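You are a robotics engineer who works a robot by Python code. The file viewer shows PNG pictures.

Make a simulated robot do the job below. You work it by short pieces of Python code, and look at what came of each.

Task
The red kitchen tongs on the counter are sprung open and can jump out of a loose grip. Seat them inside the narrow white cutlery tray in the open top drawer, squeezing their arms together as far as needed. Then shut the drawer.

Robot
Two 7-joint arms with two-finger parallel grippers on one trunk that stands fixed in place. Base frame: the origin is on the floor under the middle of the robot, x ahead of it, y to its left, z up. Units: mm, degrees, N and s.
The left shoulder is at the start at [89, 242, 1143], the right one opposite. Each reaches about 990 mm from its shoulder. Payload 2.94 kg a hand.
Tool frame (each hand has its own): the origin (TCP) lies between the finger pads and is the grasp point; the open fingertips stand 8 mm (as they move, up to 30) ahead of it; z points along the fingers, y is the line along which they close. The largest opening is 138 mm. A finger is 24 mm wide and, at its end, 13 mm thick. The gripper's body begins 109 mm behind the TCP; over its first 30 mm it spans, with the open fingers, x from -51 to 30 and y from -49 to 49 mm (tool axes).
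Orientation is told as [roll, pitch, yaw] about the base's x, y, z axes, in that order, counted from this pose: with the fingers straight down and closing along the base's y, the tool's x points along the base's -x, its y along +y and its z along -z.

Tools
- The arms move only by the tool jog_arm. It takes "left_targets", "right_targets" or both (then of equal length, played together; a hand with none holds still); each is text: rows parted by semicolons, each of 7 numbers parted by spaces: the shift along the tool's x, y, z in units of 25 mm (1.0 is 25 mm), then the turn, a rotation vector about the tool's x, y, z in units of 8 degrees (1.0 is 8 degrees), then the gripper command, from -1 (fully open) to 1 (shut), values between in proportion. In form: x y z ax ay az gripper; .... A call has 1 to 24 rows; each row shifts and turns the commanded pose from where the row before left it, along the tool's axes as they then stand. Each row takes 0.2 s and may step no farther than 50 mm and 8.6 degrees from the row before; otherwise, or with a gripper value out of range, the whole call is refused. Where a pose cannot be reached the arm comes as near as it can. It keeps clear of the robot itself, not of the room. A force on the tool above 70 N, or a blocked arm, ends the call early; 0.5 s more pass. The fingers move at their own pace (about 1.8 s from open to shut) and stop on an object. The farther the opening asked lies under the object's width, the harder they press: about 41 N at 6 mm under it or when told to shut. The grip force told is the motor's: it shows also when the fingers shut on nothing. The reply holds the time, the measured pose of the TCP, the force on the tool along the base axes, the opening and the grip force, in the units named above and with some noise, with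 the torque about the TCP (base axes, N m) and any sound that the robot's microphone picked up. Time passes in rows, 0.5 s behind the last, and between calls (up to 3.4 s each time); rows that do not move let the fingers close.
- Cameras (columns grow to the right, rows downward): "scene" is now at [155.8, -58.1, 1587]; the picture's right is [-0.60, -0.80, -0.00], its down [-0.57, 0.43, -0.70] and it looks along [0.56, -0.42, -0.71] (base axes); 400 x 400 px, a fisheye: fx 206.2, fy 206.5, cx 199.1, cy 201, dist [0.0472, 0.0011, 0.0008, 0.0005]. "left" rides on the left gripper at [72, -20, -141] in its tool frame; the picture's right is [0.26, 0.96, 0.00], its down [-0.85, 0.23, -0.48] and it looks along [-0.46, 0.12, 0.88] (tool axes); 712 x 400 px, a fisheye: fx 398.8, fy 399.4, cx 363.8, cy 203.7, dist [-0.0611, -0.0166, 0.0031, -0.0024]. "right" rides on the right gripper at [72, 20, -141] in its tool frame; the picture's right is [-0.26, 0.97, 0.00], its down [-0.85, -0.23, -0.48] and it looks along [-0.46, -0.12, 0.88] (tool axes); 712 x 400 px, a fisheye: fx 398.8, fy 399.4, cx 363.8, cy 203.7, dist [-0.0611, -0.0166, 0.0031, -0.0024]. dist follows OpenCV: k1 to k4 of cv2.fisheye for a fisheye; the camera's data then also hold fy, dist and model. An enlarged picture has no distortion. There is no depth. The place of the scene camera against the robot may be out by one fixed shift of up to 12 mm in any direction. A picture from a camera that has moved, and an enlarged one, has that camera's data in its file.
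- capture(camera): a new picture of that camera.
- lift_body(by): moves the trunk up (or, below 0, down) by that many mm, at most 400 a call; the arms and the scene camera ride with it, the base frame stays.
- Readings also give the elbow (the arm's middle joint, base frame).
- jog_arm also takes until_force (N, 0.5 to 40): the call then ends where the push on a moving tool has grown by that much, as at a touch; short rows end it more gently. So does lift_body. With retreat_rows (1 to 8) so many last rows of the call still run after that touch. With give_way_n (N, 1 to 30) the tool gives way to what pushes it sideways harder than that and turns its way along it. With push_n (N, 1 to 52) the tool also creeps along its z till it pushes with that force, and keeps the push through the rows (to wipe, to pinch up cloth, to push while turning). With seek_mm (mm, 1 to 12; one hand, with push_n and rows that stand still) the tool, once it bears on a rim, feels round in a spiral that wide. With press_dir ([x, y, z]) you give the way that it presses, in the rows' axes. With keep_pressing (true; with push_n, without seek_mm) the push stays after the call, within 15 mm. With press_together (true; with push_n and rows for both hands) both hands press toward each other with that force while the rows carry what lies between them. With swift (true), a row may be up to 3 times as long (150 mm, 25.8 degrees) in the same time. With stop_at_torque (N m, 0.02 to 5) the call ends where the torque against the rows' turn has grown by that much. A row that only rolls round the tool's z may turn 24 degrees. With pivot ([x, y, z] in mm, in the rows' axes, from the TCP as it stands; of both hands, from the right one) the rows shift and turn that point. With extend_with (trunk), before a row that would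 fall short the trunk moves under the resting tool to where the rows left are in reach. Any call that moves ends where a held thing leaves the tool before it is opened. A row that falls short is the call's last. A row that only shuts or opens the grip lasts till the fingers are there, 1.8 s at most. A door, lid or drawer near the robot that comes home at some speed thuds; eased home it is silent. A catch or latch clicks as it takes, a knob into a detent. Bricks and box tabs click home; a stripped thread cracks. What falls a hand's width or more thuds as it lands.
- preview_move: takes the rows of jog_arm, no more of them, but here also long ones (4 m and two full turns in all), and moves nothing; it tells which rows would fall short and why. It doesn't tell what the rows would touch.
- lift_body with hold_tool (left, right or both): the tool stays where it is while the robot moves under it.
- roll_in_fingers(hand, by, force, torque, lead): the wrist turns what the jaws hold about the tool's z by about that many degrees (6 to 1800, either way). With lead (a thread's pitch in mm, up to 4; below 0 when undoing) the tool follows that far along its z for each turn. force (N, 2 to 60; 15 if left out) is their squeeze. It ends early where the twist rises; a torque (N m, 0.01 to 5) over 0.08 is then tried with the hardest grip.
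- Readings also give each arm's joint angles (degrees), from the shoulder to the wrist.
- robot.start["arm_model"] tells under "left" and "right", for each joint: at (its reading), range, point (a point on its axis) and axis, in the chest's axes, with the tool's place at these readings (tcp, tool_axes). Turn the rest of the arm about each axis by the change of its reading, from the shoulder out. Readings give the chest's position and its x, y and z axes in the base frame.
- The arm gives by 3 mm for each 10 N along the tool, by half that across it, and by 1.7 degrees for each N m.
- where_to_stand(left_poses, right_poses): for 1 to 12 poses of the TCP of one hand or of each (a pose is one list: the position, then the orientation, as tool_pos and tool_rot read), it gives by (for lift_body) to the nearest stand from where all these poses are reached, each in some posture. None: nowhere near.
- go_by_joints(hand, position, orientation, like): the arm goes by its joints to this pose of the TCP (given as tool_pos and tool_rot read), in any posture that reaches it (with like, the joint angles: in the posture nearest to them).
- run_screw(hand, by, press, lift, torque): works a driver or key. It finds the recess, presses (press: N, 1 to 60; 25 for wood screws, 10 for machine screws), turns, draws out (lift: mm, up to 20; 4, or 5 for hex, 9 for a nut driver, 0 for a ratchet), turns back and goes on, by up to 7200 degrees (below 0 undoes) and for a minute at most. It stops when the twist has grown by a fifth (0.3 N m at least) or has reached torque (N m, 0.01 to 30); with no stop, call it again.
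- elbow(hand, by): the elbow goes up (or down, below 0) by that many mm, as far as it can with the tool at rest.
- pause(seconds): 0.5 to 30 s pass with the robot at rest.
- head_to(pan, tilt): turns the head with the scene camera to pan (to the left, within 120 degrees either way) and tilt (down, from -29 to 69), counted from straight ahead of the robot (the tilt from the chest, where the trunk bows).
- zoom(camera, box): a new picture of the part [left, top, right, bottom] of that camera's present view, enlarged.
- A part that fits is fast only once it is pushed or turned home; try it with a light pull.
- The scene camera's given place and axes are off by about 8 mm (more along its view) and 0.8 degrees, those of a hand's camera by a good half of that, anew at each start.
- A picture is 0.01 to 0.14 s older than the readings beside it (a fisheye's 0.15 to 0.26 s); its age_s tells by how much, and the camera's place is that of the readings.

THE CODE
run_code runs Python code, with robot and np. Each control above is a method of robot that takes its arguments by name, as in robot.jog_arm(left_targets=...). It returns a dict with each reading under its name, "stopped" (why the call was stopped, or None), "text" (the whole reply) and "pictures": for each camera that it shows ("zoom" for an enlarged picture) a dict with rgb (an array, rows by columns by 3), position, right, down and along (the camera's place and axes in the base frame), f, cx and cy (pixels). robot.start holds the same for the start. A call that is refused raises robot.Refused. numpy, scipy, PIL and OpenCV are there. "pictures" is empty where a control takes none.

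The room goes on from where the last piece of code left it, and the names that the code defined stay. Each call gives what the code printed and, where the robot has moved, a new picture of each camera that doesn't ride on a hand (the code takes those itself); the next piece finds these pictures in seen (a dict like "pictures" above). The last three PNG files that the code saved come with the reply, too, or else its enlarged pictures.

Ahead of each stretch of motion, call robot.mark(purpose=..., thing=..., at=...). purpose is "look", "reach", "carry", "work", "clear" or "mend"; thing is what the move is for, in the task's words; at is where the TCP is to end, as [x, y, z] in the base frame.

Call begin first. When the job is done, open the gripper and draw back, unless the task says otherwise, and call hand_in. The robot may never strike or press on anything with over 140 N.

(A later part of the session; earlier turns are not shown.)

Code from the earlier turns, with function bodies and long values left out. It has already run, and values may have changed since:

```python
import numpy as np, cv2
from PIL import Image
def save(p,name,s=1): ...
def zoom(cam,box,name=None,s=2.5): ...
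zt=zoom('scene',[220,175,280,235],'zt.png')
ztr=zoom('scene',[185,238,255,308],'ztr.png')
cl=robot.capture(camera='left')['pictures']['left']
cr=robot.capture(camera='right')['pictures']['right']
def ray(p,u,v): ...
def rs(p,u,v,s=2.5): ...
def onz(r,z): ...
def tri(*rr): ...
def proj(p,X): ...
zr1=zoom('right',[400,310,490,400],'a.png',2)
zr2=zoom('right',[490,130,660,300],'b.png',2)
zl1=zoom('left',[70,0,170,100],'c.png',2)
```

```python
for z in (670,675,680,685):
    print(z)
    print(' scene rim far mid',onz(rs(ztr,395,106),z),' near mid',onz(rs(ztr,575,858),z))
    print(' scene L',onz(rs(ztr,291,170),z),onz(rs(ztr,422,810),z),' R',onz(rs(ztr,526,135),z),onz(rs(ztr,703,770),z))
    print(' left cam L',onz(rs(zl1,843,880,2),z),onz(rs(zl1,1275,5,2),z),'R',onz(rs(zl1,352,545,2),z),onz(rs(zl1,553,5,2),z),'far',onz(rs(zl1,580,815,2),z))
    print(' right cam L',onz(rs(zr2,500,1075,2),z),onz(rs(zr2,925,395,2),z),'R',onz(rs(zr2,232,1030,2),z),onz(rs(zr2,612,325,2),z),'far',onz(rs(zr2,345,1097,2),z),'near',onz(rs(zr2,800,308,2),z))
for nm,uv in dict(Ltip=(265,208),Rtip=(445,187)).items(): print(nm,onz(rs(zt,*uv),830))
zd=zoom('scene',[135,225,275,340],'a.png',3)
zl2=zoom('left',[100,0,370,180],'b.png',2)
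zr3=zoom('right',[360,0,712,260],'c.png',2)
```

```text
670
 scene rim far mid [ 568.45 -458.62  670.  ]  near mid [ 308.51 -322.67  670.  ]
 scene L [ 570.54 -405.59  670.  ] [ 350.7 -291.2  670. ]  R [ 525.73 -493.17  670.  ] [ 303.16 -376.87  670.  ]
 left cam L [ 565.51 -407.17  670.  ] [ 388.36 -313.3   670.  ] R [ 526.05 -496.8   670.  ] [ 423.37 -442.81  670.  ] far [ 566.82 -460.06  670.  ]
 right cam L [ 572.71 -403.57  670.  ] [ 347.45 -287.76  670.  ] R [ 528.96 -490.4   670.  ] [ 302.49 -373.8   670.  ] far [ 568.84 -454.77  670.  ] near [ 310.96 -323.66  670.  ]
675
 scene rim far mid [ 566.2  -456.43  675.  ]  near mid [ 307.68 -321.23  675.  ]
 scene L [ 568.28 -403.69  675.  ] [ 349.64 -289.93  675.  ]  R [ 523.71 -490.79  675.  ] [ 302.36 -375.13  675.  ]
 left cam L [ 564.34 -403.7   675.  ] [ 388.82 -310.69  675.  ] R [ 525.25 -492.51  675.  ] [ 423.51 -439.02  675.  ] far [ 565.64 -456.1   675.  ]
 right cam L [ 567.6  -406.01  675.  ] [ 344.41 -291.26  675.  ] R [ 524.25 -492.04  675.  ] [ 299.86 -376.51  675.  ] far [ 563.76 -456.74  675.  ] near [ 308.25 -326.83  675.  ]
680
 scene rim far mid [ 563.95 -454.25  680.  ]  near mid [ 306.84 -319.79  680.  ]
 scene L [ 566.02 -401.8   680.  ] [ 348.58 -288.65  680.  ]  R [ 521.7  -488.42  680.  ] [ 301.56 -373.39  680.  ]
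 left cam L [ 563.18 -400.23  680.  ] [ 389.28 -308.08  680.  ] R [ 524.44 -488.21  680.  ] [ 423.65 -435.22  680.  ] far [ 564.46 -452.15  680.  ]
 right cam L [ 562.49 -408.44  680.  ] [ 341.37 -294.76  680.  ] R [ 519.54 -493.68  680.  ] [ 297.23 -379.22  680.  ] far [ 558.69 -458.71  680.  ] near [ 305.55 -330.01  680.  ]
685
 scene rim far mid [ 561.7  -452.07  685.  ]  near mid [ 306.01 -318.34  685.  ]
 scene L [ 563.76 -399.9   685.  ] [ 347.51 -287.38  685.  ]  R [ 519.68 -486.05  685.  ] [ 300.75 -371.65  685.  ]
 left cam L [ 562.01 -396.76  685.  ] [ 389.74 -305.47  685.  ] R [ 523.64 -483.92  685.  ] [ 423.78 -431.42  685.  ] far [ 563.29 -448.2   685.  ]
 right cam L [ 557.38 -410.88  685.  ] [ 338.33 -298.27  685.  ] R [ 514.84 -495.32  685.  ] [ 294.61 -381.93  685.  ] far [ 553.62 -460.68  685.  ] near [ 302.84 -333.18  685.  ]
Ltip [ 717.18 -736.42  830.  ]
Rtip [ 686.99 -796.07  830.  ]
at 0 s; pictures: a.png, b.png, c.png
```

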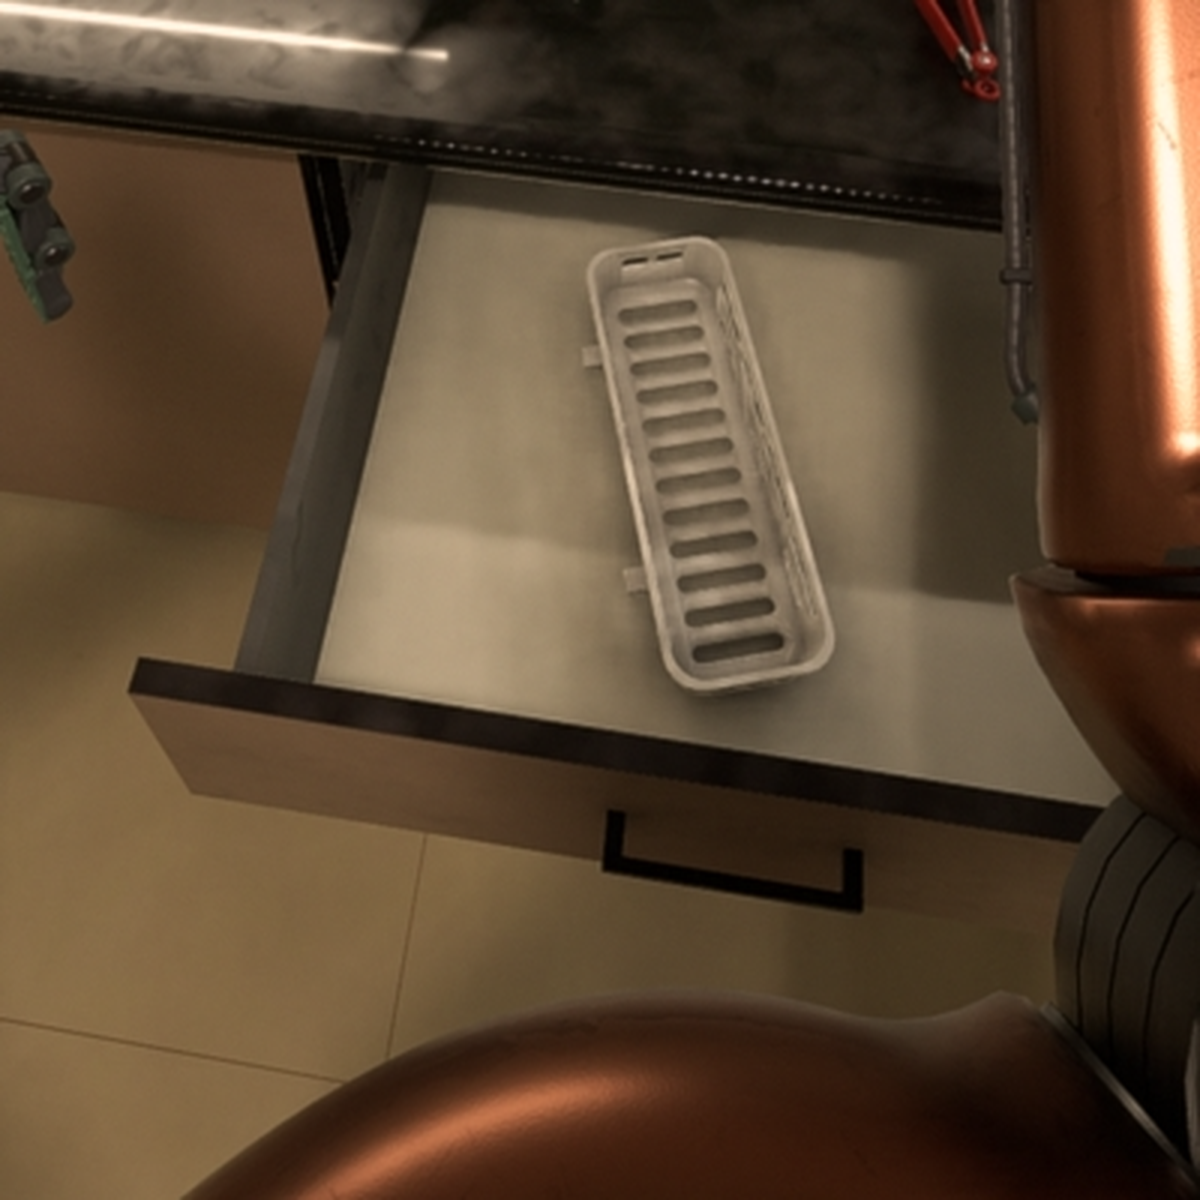

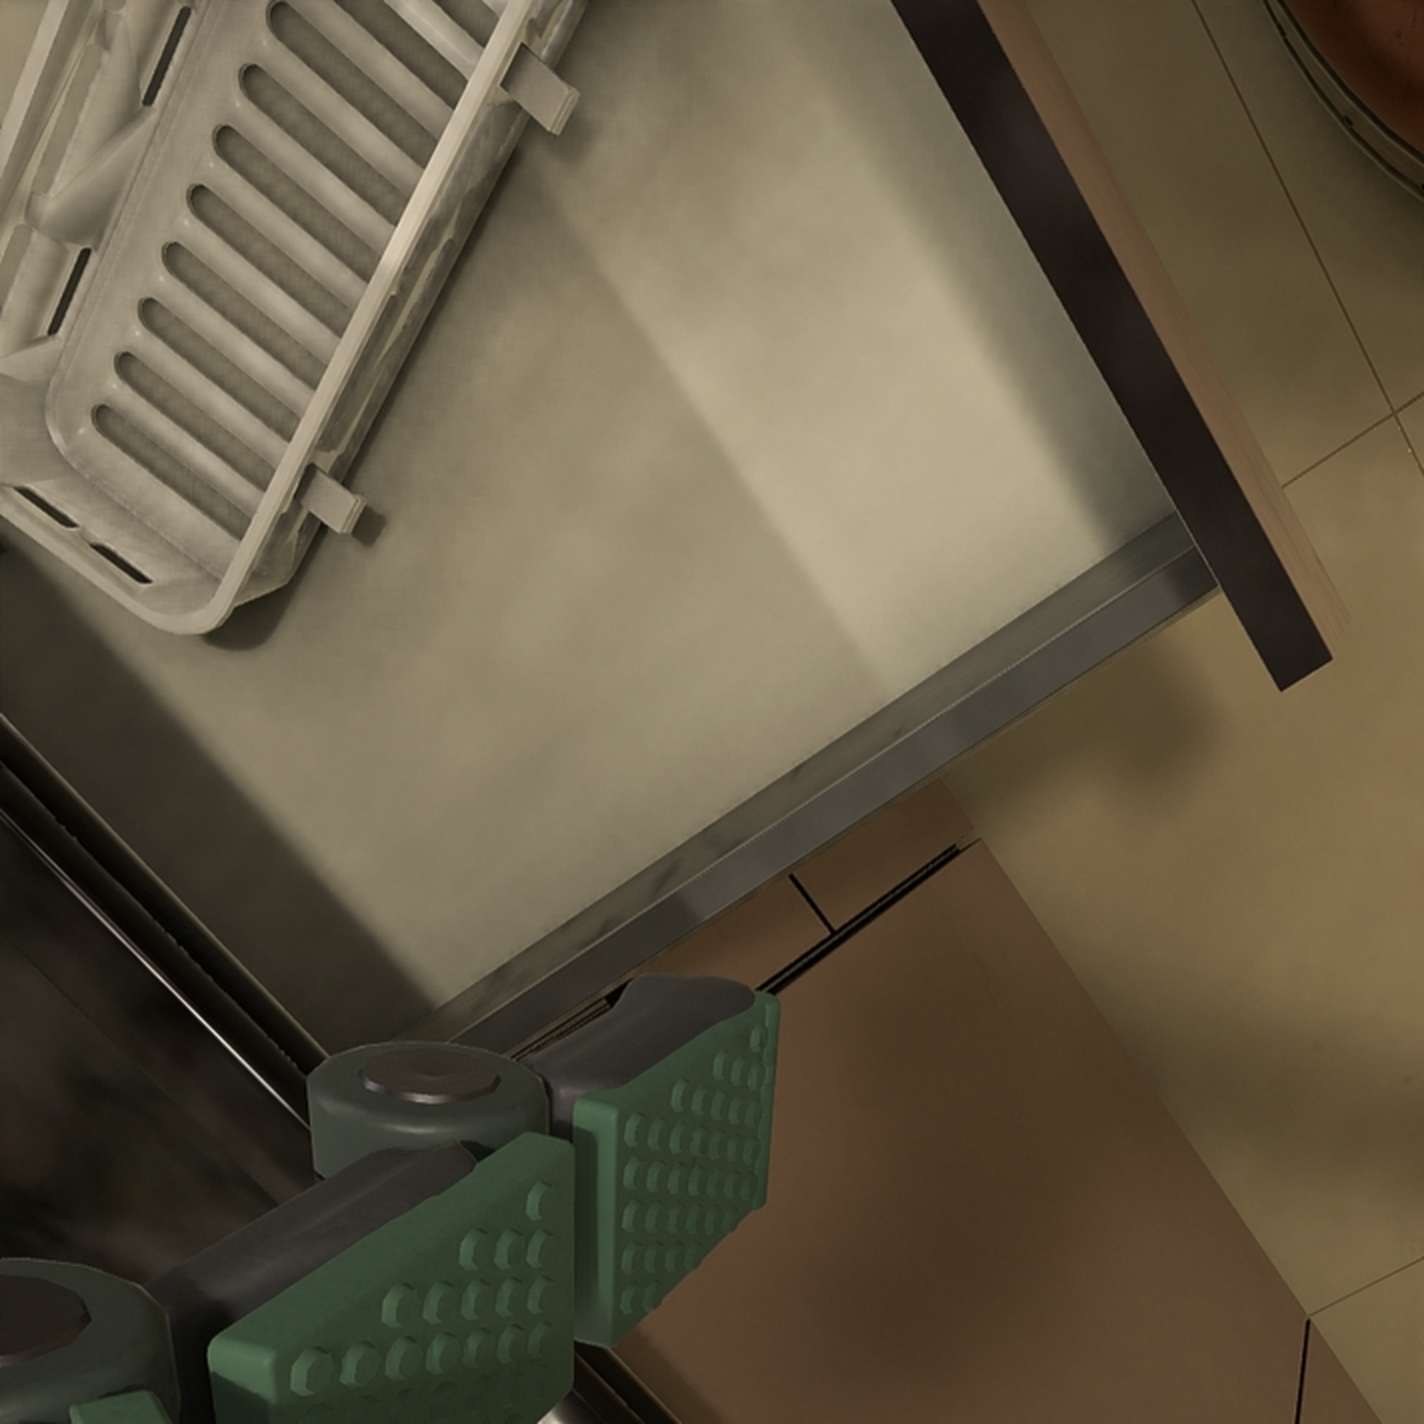

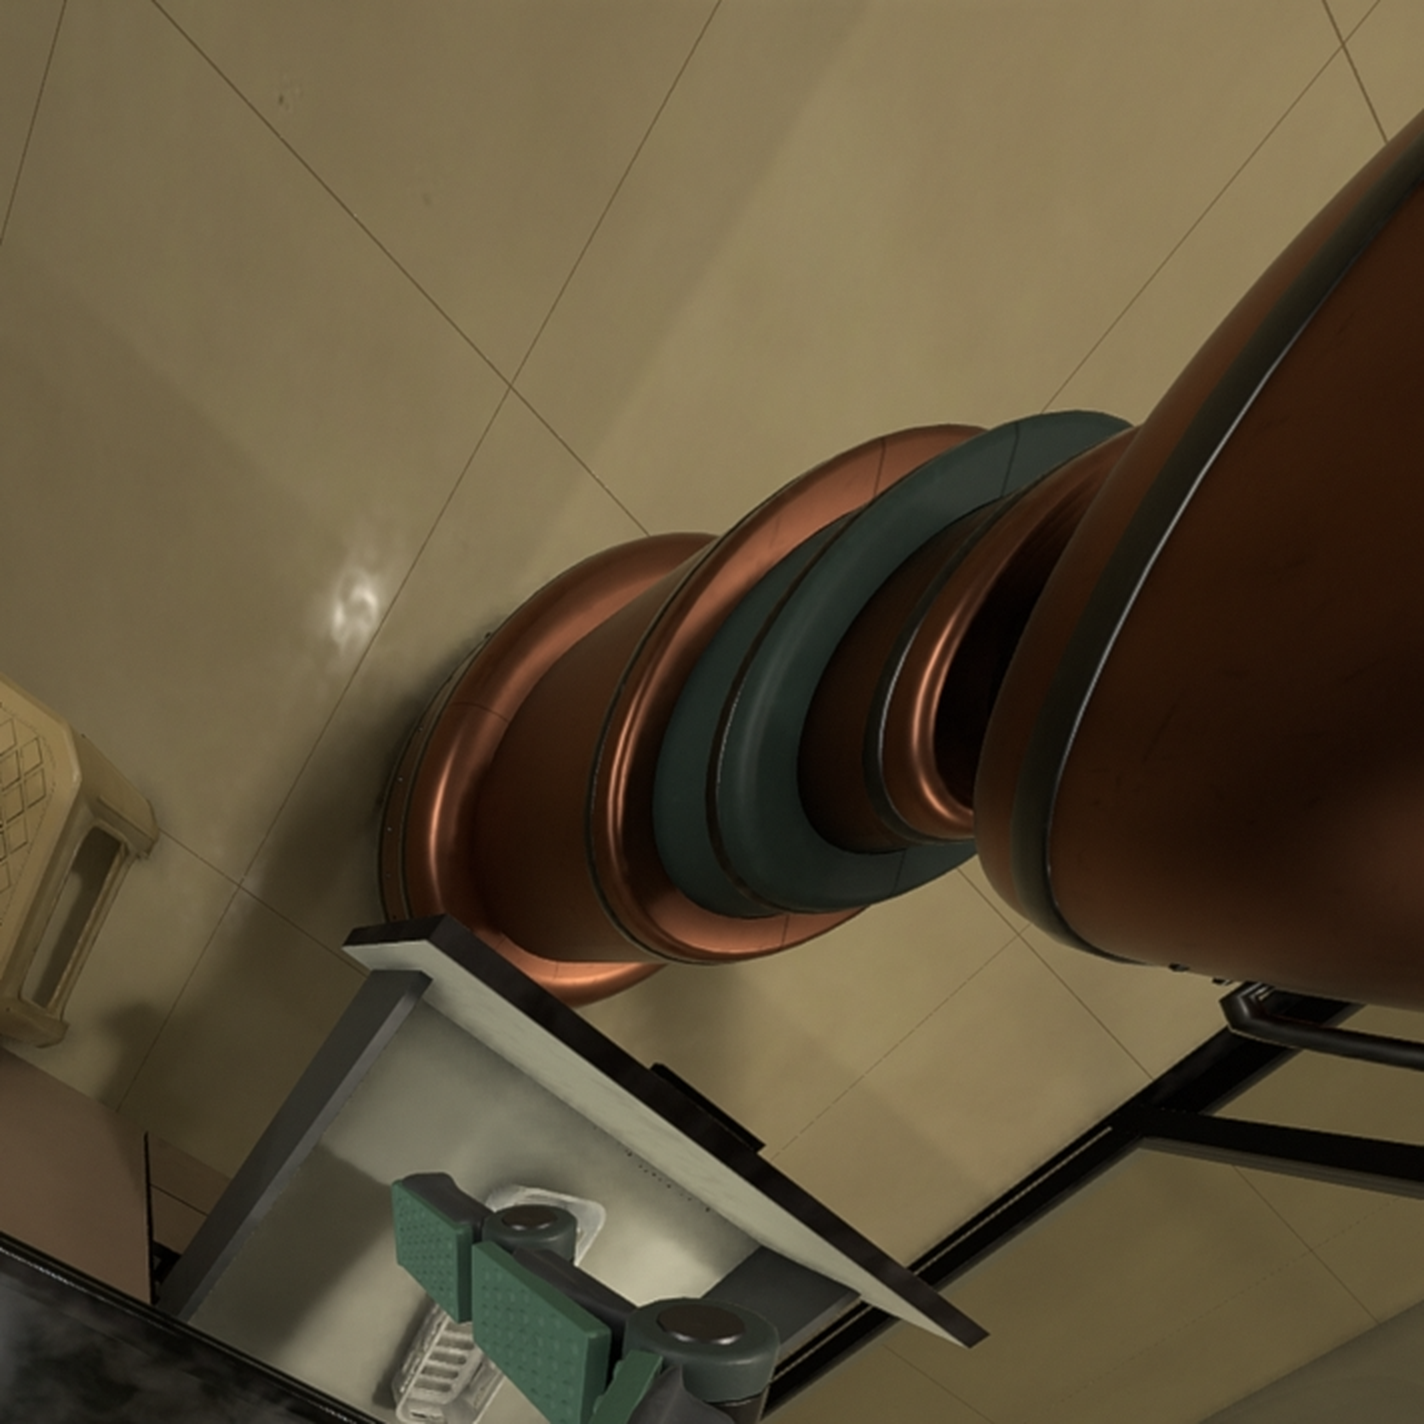

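```python
A=tri(rs(zd,139,657,3),rs(zl2,1282,691,2),rs(zr3,971,1347,2));print('front top inner left',A)
B=tri(rs(zd,129,694,3),rs(zl2,1333,659,2),rs(zr3,990,1335,2));print('front top outer left',B)
zf=A[0][2]
print('inner line',onz(rs(zd,139,657,3),zf),onz(rs(zd,1105,807,3),zf),onz(rs(zl2,893,0,2),zf),onz(rs(zr3,431,939,2),zf))
print('outer line',onz(rs(zd,129,694,3),zf),onz(rs(zd,1080,843,3),zf),onz(rs(zl2,976,0,2),zf),onz(rs(zr3,444,914,2),zf))
print('bottom outer left',tri(rs(zd,191,793,3),rs(zl2,1351,622,2)))
print('handle L',tri(rs(zd,603,870,3),rs(zr3,766,1145,2)),'R',tri(rs(zd,862,911,3),rs(zr3,660,1064,2)))
for z in (780,812):
  print('counter edge',z,onz(rs(zd,430,168,3),z),onz(rs(zd,1000,232,3),z),onz(rs(zl2,0,715,2),z),onz(rs(zl2,330,1057,2),z),onz(rs(zr2,0,988,2),z),onz(rs(zr2,550,1260,2),z))
print('floor corner',tri(rs(zd,313,680,3),rs(zr3,762,1247,2)))
ze=zoom('scene',[150,145,220,215],'a.png',2.5)
zh=zoom('scene',[200,295,245,340],'b.png',2.5)
```

```text
front top inner left (array([487.4, -46.2, 780.4]), [1.9, 2.6, 0.9])
front top outer left (array([475.9, -34.7, 780. ]), [2.8, 2.2, 0.9])
inner line [487.09 -44.26 780.4 ] [ 147.88 -387.68  780.4 ] [ 367.47 -168.41  780.4 ] [  51.27 -486.19  780.4 ]
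outer line [474.01 -32.48 780.4 ] [ 145.28 -366.01  780.4 ] [ 362.46 -149.9   780.4 ] [  39.77 -478.03  780.4 ]
bottom outer left (array([478.6, -34.5, 585.2]), [2.3, 2.3])
handle L (array([ 283.2, -188.7,  709.9]), [1.7, 1.7]) R (array([ 191.6, -282.5,  707.8]), [1.3, 1.3])
counter edge 780 [ 649.82 -330.56  780.  ] [ 393.91 -593.72  780.  ] [ 588.83 -396.23  780.  ] [ 671.01 -314.4   780.  ] [ 394.9  -584.87  780.  ] [ 534.97 -443.25  780.  ]
counter edge 812 [ 630.23 -319.75  812.  ] [ 384.47 -572.48  812.  ] [ 577.77 -369.22  812.  ] [ 653.92 -293.4   812.  ] [ 367.02 -591.06  812.  ] [ 496.77 -459.88  812.  ]
floor corner (array([ 450.8, -112.7,  649.6]), [17.2, 17.2])
at 0 s; pictures: a.png, b.png
```

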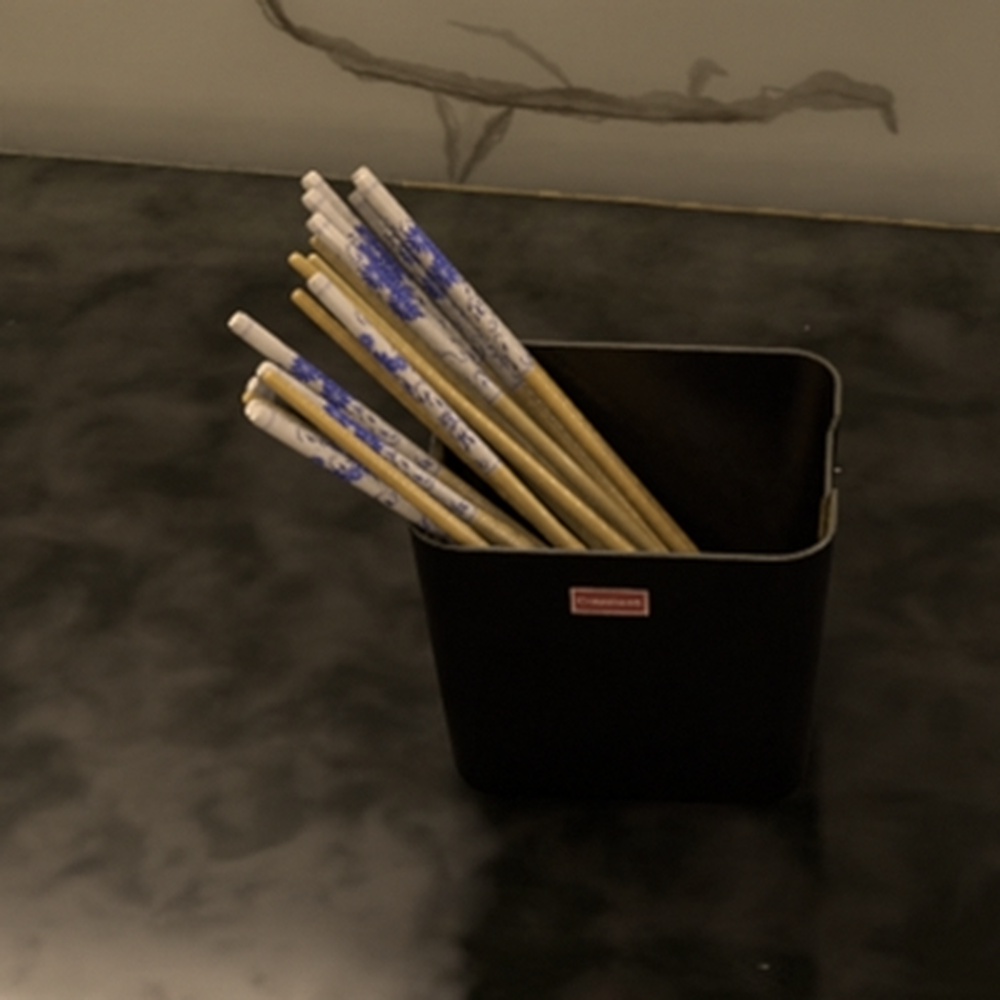

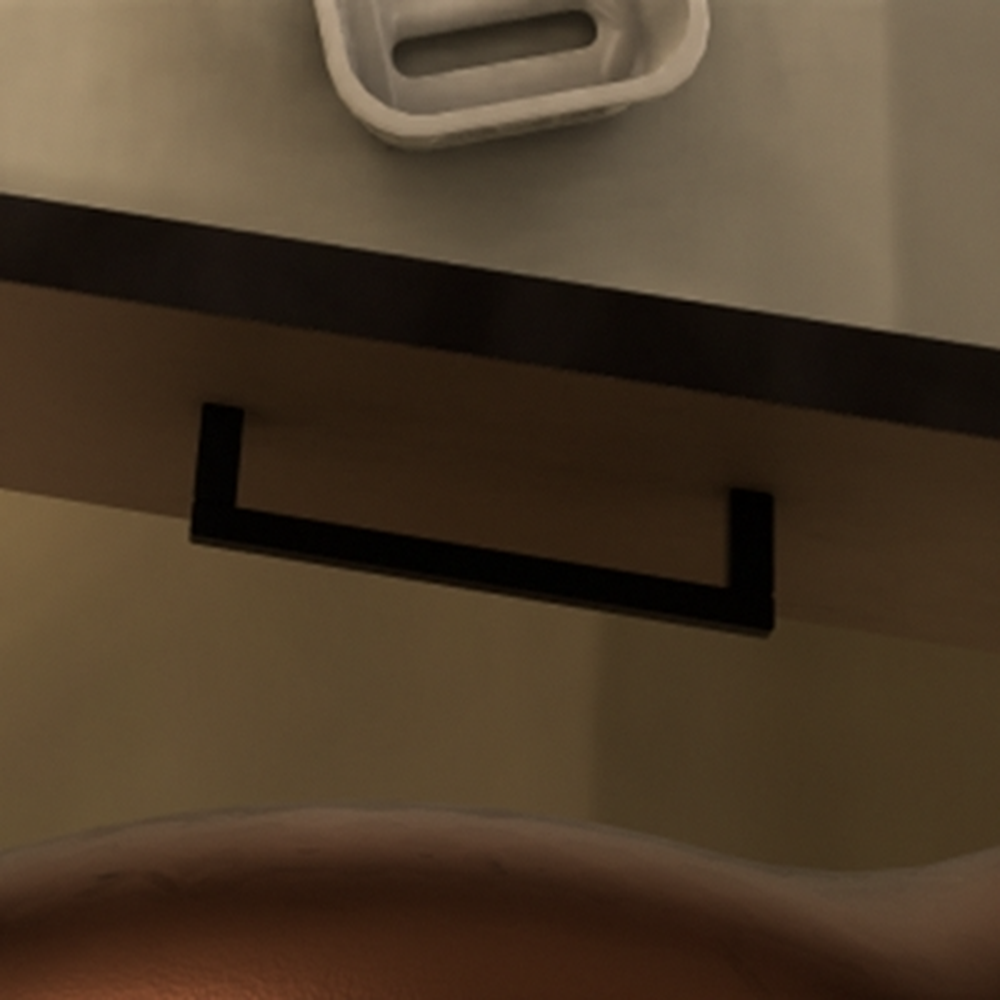

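```python
from scipy.spatial.transform import Rotation as Rot, Slerp
R0=np.diag([-1.,1,-1])
def Rof(rpy): return Rot.from_euler('xyz',rpy,degrees=True).as_matrix()@R0
def rpyof(R): return Rot.from_matrix(R@R0.T).as_euler('xyz',degrees=True)
def gcmd(w): return float(np.clip(1-2*w/138,-1,1))
def rows_from(p,R,poses):
    out=[];p=np.array(p,float)
    for q,Q,g in poses:
        d=R.T@(np.array(q)-p)/25; a=Rot.from_matrix(R.T@Q).as_rotvec(degrees=True)/8
        out.append(' '.join(f'{x:.4f}' for x in [*d,*a,g])); p=np.array(q,float);R=Q
    return '; '.join(out)
def seg(p,R,q,Q,n,g0,g1=None,ease=True):
    if g1 is None:g1=g0
    sl=Slerp([0,1],Rot.from_matrix([R,Q]));o=[]
    for i in range(1,n+1):
        u=i/n; s=(0.5*u+0.5*(3*u*u-2*u**3)) if ease else u
        o.append((np.array(p)+(np.array(q)-np.array(p))*s,sl(s).as_matrix(),g0+(g1-g0)*u))
    return o
last=robot.start
def cur(h='right'): return np.array(last[h+'_tool_pos'],float),Rof(last[h+'_tool_rot'])
print(robot.where_to_stand(right_poses=[[564,-693,845,0,0,-28],[420,-381,665,0,0,-27.5],[380,-360,880,0,0,-27.5]])['text'])
for h in ('right','left'):
  for pit in (0,-15,-25):
    print(h,pit,robot.where_to_stand(**{h+'_poses':[[210,-208,720,0,pit,-45],[470,-468,720,0,-25,-45]]})['text'])
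p,R=cur()
pl=seg(p,R,[480,-650,965],Rof([0,0,-28]),12,-1,gcmd(80))
print(robot.preview_move(right_targets=rows_from(p,R,pl))['text'])
```

```text
by: -200.0
right 0 by: 100.0
right -15 by: 100.0
right -25 by: 200.0
left 0 by: None
left -15 by: None
left -25 by: None
every row is in reach
at 0 s; pictures: scene
```

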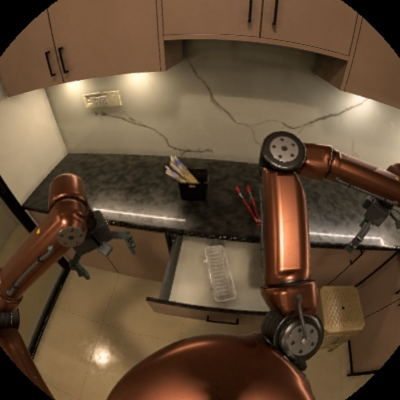

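```python
for ps in [[564,-693,845,0,0,-28],[420,-381,665,0,0,-27.5],[380,-360,880,0,0,-27.5],[380,-360,780,0,0,-27.5],[564,-693,890,0,0,-28]]:
    print(ps,robot.where_to_stand(right_poses=[ps])['text'])
Ry=Rof([0,0,-28])
way=[([480,-650,965],Ry,0),([564,-693,900],Ry,0),([564,-693,845],Ry,0),([564,-693,890],Ry,0),([470,-520,890],Ry,0),([380,-360,880],Ry,0),([380,-360,800],Ry,0),([380,-360,730],Ry,0),([420,-381,720],Ry,0),([420,-381,665],Ry,0)]
r=robot.preview_move(right_targets=rows_from(p,R,way));print(r['text'], r.keys())
```

```text
[564, -693, 845, 0, 0, -28] by: -200.0
[420, -381, 665, 0, 0, -27.5] by: 0.0
[380, -360, 880, 0, 0, -27.5] by: 0.0
[380, -360, 780, 0, 0, -27.5] by: 0.0
[564, -693, 890, 0, 0, -28] by: -100.0
right hand would fall short: row 6, 7, 8, 9, 10 (row 6: joint 4 at its end (1 is at the shoulder); short by 44.0 mm and 0.0 degrees; another posture of the arm reaches the last pose; with extend_with the robot looks for a place from which the rows are in reach) dict_keys(['stopped', 'text', 'right hand would fall short', 'pictures'])
at 0 s; pictures: scene
```

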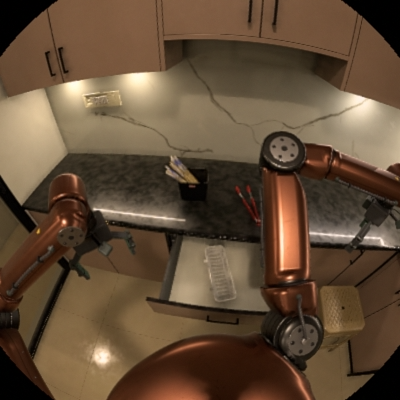

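```python
AM=robot.start['arm_model']
def fk(h,q,chest=None,pts=False):
    m=AM[h]; st=chest or last
    C=np.array(st['chest axes']).T; c=np.array(st['chest position'])
    R=np.eye(3);t=np.zeros(3);P=[]
    for i in range(7):
        a=np.array(m['axis'][i]);a/=np.linalg.norm(a);pt=np.array(m['point'][i])
        P.append(c+C@(R@pt+t))
        Ri=Rot.from_rotvec(a*np.radians(q[i]-m['at'][i])).as_matrix()
        t=t+R@(pt-Ri@pt);R=R@Ri
    p=c+C@(R@np.array(m['tcp'])+t);Rt=C@R@np.array(m['tool_axes']).T
    return (p,Rt,np.array(P)) if pts else (p,Rt)
q0=np.array(last['right_joint angles'])
pp,RR,P=fk('right',q0,pts=True);print(pp,rpyof(RR));print(P)
for j4 in (2,10,20,30,40,60,90,120,135,144):
    q=q0.copy();q[3]=j4;P=fk('right',q,pts=True)[2];print(j4,np.linalg.norm(P[5]-P[1]))
```

```text
[  89.07 -688.98 1073.26] [0.01 0.05 0.  ]
[[  65.37 -175.2  1123.3 ]
 [  88.34 -239.61 1151.23]
 [ 173.14 -294.03 1200.98]
 [ 351.75 -445.26 1323.14]
 [ 266.58 -521.47 1335.88]
 [  89.3  -689.   1330.26]
 [  89.21 -688.97 1275.33]]
2 725.0389064012716
10 730.9424331652501
20 733.325028070109
30 730.1405097532024
40 721.4132883344965
60 687.6406709584752
90 598.4359631895204
120 468.6961829950377
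135 391.37111492305104
144 341.76831998250873
at 0 s; pictures: none, as the robot has not moved
```

```python
sc=robot.start['pictures']['scene']
n=np.array([0.710,-0.704,0]);n/=np.linalg.norm(n);tv=np.array([-n[1],n[0],0])
def ons(r,s):
    o,d=r;return o+d*(s-o@n)/(d@n)
b=onz(rs(ze,600,197),812);print('wall',b,b@n);sw=b@n
for uv in [(459,146),(459,102),(785,180)]:
    X=ons(rs(sc,*uv),sw);print(uv,X,X@tv)
zc=ons(rs(sc,459,146),sw)[2]
for uv in [(410,176),(855,222)]:
    X=onz(rs(sc,*uv),zc);print(X,X@n,X@tv)
print('tongs s,t',np.array([564,-693,0])@n,np.array([564,-693,0])@tv)
print('box',onz(rs(ze,465,785),812),onz(rs(ze,800,795),812))
def camat(p,R):
    c=dict(cr);p0,Rr=np.array(robot.start['right_tool_pos']),Rof(robot.start['right_tool_rot'])
    c['position']=np.array(p)+R@Rr.T@(cr['position']-p0)
    for k in('right','down','along'):c[k]=R@Rr.T@cr[k]
    return c
for P_ in ([480,-650,965],[495,-657,965],[505,-662,960]):
    c=camat(P_,Ry);print([proj(c,X).round() for X in ([445,-630,828],[467,-641,843],[717,-736,828],[687,-796,828])])
```

```text
wall [1124.49 -714.15  812.  ] 1301.3374052293977
(459, 146) [1146.88 -691.58 1449.04] 316.42437426713303
(459, 102) [1145.05 -693.42 1542.75] 313.8378934574975
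(785, 180) [  664.64 -1177.93  1448.54] -368.4778318041989
[ 886.7  -437.45 1449.04] 937.6577869627162 313.6920945769802
[ 426.85 -957.12 1449.04] 977.0155087951593 -379.10764036112886
tongs s,t 888.4381671782451 -94.98748918126368
box [ 828.67 -442.9   812.  ] [ 747.82 -542.76  812.  ]
[array([347.,  59.]), array([357.,  96.]), array([456., 335.]), array([394., 349.])]
[array([339.,  37.]), array([349.,  73.]), array([453., 325.]), array([390., 340.])]
[array([334.,  23.]), array([344.,  59.]), array([453., 322.]), array([388., 337.])]
at 0 s; pictures: none, as the robot has not moved
```

```python
def show(r,h='right'):
    print('stopped',r['stopped'],'t',r.get('t'));print({k:r[k] for k in r if k.startswith(h) or 'sound' in k or 'chest p' in k or 'heard' in k})
def run(pl,**kw):
    global last
    p,R=cur()
    last=robot.jog_arm(right_targets=rows_from(p,R,pl),**kw);show(last);return last
p,R=cur()
robot.mark(purpose='reach',thing='red kitchen tongs',at=[495,-657,965])
run(seg(p,R,[495,-657,965],Ry,12,-1,gcmd(100)))
print(last['text'])
c1=robot.capture(camera='right')['pictures']['right'];save(c1,'a.png',2)
```

```text
stopped None t 3.1
{'right_tool_pos': [494.8, -654.1, 965.4], 'right_tool_rot': [-0.1, 0.1, -28.0], 'right_wrist_force': [0.5, -0.2, -0.2], 'right_ft_torque': [0.0, -0.02, 0.03], 'right_grip_width': 100.5, 'right_grip_force': 0.1, 'right_joint angles': [102.6, 25.0, 101.5, 95.4, 82.4, 94.0, 108.1], 'right_elbow': [457.3, -300.1, 1190.5], "right joints allow a turn about the tool's z of": [60.0, -320.0], 'chest position': [46.1, 0.2, 1124.2]}
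t: 3.1
left_tool_pos: [510.5, -7.7, 1073.5]
left_tool_rot: [-0.1, 0.0, 0.0]
left_wrist_force: [-0.1, 0.1, 0.3]
left_ft_torque: [-0.01, 0.0, -0.01]
left_grip_width: 138.2
left_grip_force: 0.0
left_joint angles: [95.7, 34.7, -45.1, 109.1, 103.3, -115.1, 97.8]
left_elbow: [457.4, 313.5, 1177.8]
right_tool_pos: [494.8, -654.1, 965.4]
right_tool_rot: [-0.1, 0.1, -28.0]
right_wrist_force: [0.5, -0.2, -0.2]
right_ft_torque: [0.0, -0.02, 0.03]
right_grip_width: 100.5
right_grip_force: 0.1
right_joint angles: [102.6, 25.0, 101.5, 95.4, 82.4, 94.0, 108.1]
right_elbow: [457.3, -300.1, 1190.5]
right joints allow a turn about the tool's z of: [60.0, -320.0]
trunk travel left (down, up): [-296.0, 438.0]
chest position: [46.1, 0.2, 1124.2]
chest axes: [[0.9921, 0.0, -0.1258], [0.0, 1.0, 0.0002], [0.1258, -0.0002, 0.9921]]
head pan, tilt: [-36.6, 45.5]
at 3 s; pictures: scene, a.png
```

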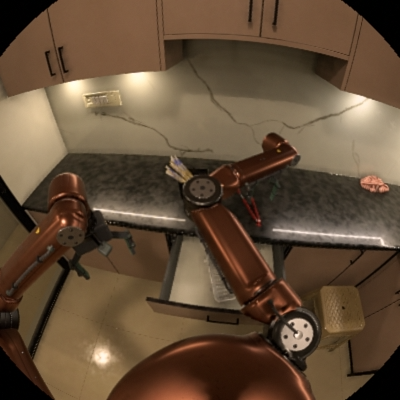

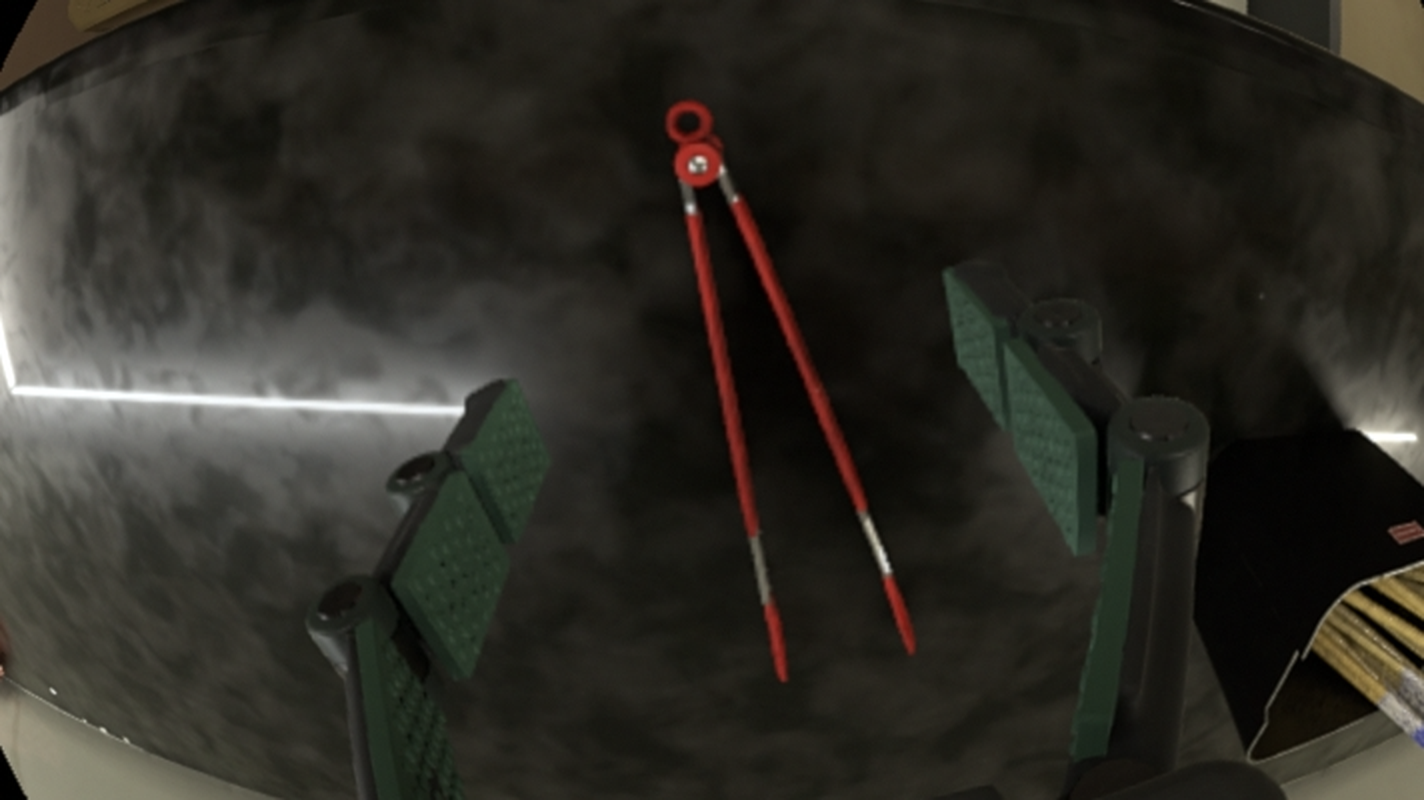

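```python
z1=zoom('right',[300,35,400,135],'a.png',1.5)
z2=zoom('right',[360,240,470,350],'b.png',1.5)
z3=zoom('scene',[222,178,278,234],'c.png',2.5)
```

```text
at 3 s; pictures: a.png, b.png, c.png
```

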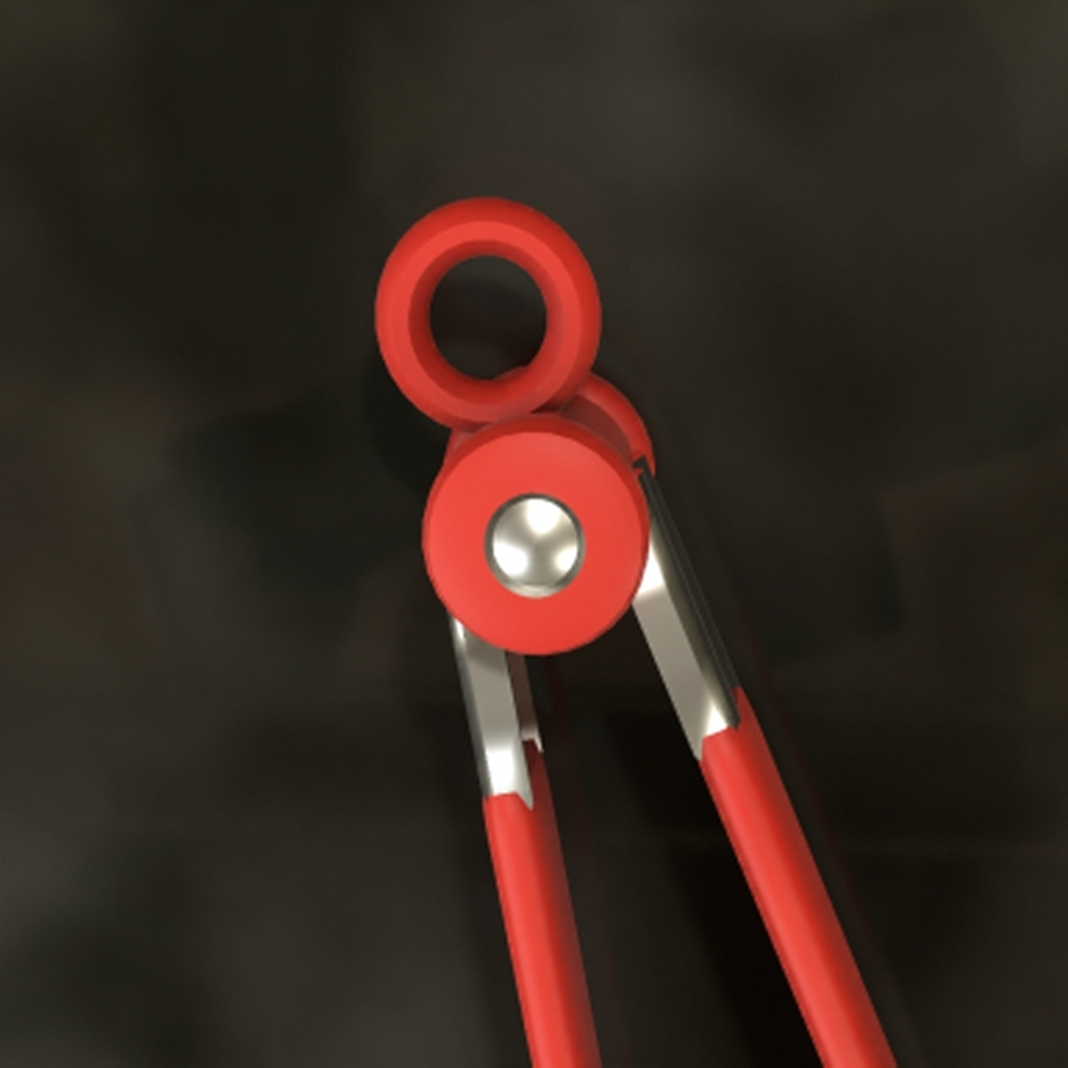

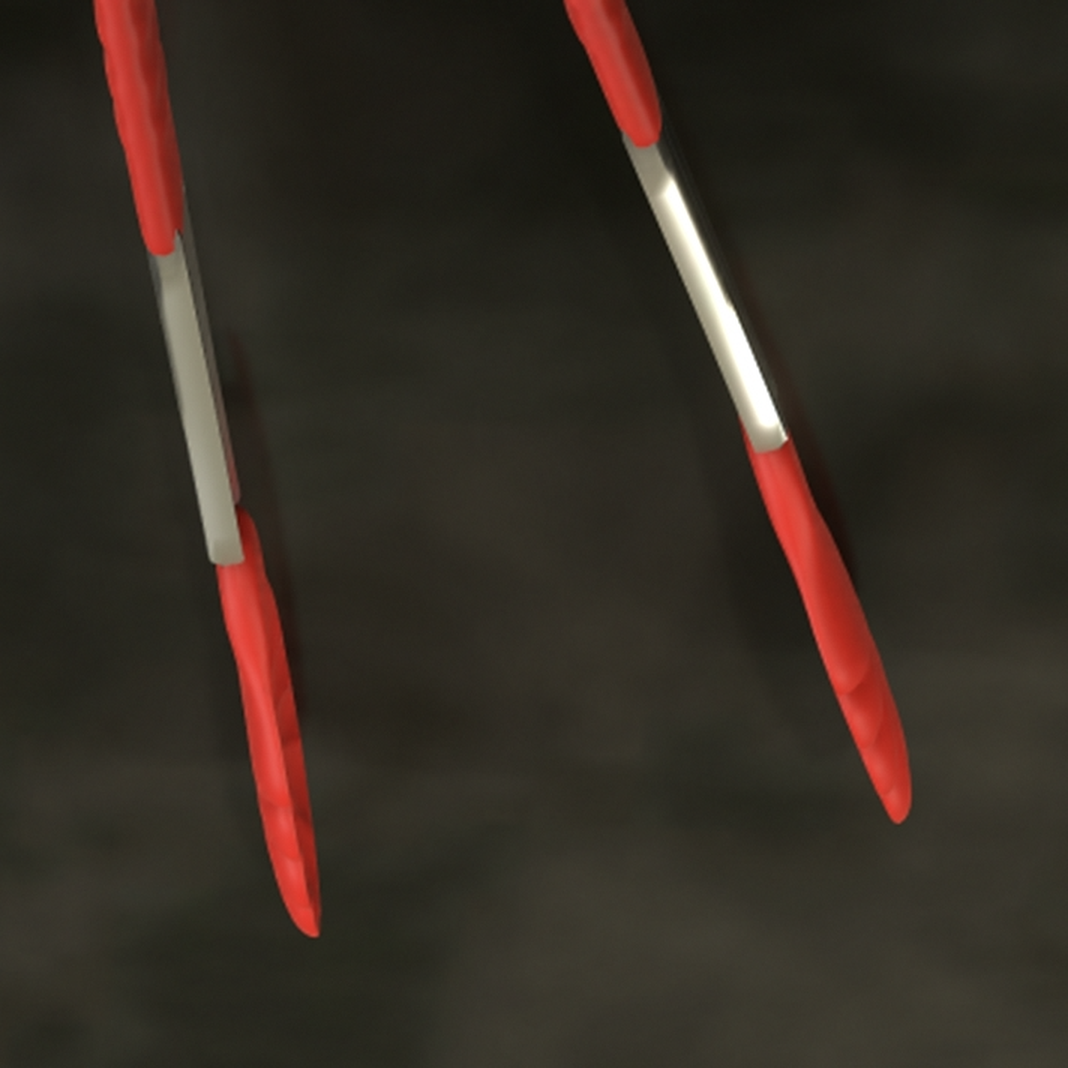

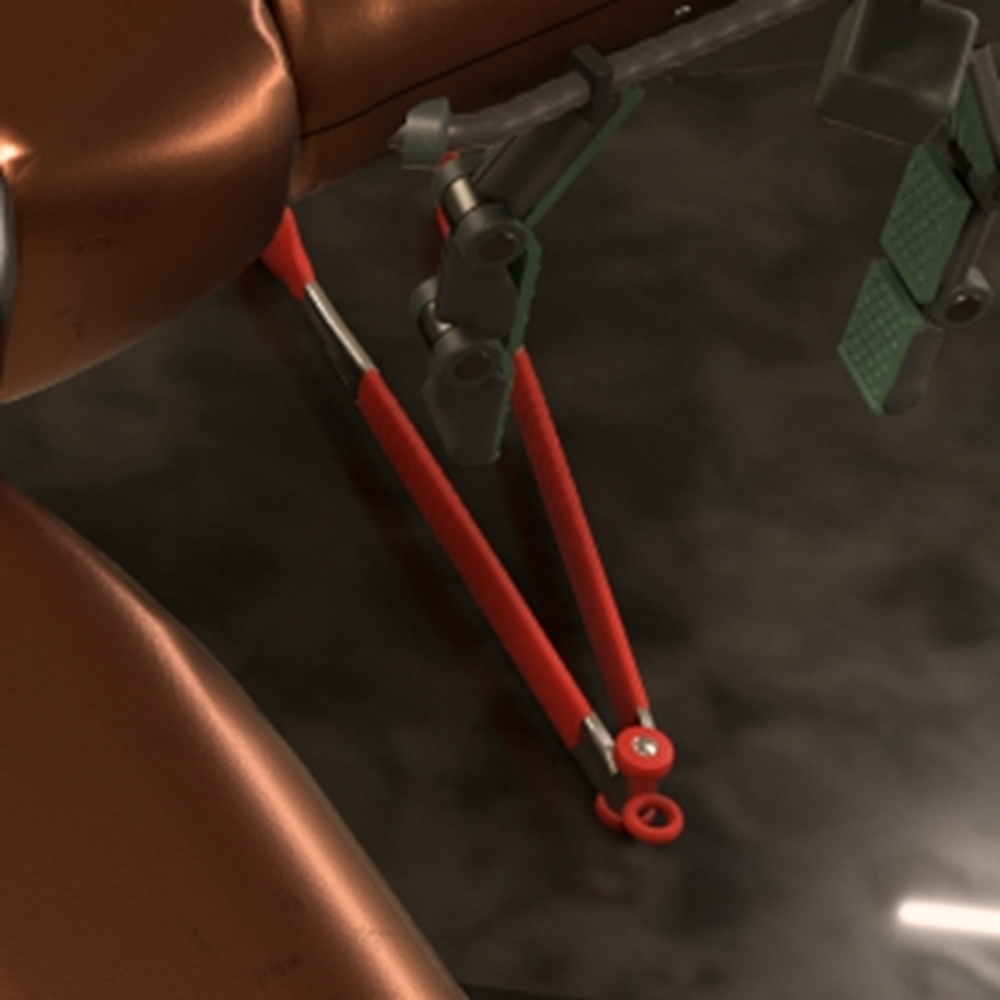

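```python
from scipy.optimize import least_squares
look1=last
obs=[]
def O(name,cam,p,u,v,s,sig=0.001): obs.append((name,cam,p,rs(p,u,v,s)[1],sig))
for nm,a,b,c in [('rivet',(628,746),(914,470),(z1,535,546)),('ring',(636,813),(924,282),(z1,488,316)),('Rsf',(513,381),(312,1248),(z2,163,253)),('Lsf',(372,397),(667,1297),(z2,645,145)),('Rsn',(627,712),(786,520),(z1,506,794)),('Lsn',(577,719),(913,540),(z1,716,732))]:
    O(nm,'scene',zt,*a,2.5);O(nm,'right',zr1,*b,2,0.002);O(nm,'right',*c,1.5,0.002)
O('Rmf','scene',zt,484,296,2.5);O('Rmf','right',z2,228,563,1.5,.002)
O('Lmf','scene',zt,318,316,2.5);O('Lmf','right',z2,771,447,1.5,.002)
O('slot','scene',ztr,398,130,2.5);O('slot','left',zl1,617,785,2);O('slot','right',zr2,329,1061,2,.002)
for nm,a,b in [('tab1a',(277,285),(1030,783)),('tab1b',(281,322),(1060,730)),('tab2a',(350,667),(1362,153)),('tab2b',(355,709),(1394,92)),('s1r',(475,213),(636,586)),('s7r',(551,503),(868,50))]:
    O(nm,'scene',ztr,*a,2.5,.0015);O(nm,'left',zl1,*b,2,.002)
O('s1l','scene',ztr,340,231,2.5,.0015);O('s1l','right',zr2,404,965,2,.002)
O('fi','scene',zd,139,657,3);O('fi','left',zl2,1282,691,2);O('fi','right',zr3,971,1347,2,.002)
O('fo','scene',zd,129,694,3);O('fo','left',zl2,1333,659,2);O('fo','right',zr3,990,1335,2,.002)
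CAL={c:np.zeros(6) for c in('scene','left','right')}
def corr(cam,p,d,cal=None):
    k=(cal or CAL)[cam];M=np.array([p['right'],p['down'],p['along']]).T
    return np.array(p['position'])+M@k[:3],Rot.from_rotvec(M@k[3:]).apply(d)
def ba(extra=None,nx=0,x0e=[]):
    names=sorted({o[0] for o in obs})
    X0=[tri(*[(np.array(o[2]['position']),o[3]) for o in obs if o[0]==nm])[0] for nm in names]
    def unp(x): return {c:x[6*i:6*i+6]*np.array([1,1,1,.001,.001,.001]) for i,c in enumerate(('scene','left','right'))},dict(zip(names,x[18:18+3*len(names)].reshape(-1,3)))
    def f(x):
        cal,P=unp(x);r=[]
        for nm,cam,p,d,sig in obs:
            o,dd=corr(cam,p,d,cal);v=P[nm]-o;r+=list(np.cross(v/np.linalg.norm(v),dd)/sig)
        for c,k in(('scene',1),('left',.55),('right',.55)):
            r+=list(cal[c][:3]/(6*k))+list(cal[c][3:]/(.008*k))
        if extra:r+=extra(cal,P)
        return np.array(r)
    s=least_squares(f,np.r_[np.zeros(18),np.ravel(X0)])
    cal,P=unp(s.x);print('cost',s.cost)
    for c in cal:print(c,cal[c][:3],np.degrees(cal[c][3:]))
    return cal,P
cal,PT=ba()
for k,v in PT.items():print(k,v)
zf1=zoom('right',[190,175,300,285],'a.png',1.5)
zf2=zoom('right',[455,115,565,225],'b.png',1.5)
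```

```text
cost 3.6235989981092382
scene [ 0.14 -0.54  4.54] [-0.12  0.23  0.34]
left [1.14 0.32 0.2 ] [-0.01  0.07 -0.05]
right [-2.63 -1.99 -2.1 ] [-0.04 -0.21  0.11]
Lmf [ 659.47 -711.17  830.61]
Lsf [ 619.32 -695.9   832.88]
Lsn [ 485.05 -645.03  834.07]
Rmf [ 629.89 -759.89  834.9 ]
Rsf [ 596.39 -738.28  833.67]
Rsn [ 477.79 -659.14  834.22]
fi [488.84 -47.05 777.59]
fo [477.09 -35.22 776.51]
ring [ 453.84 -638.01  825.85]
rivet [ 465.95 -644.24  840.59]
s1l [ 552.   -421.29  628.66]
s1r [ 525.54 -472.61  626.81]
s7r [ 414.01 -413.92  626.64]
slot [ 562.05 -459.34  657.08]
tab1a [ 539.93 -378.18  648.91]
tab1b [ 526.74 -369.89  650.04]
tab2a [ 406.41 -306.8   649.58]
tab2b [ 394.61 -299.81  650.02]
at 3 s; pictures: a.png, b.png
```

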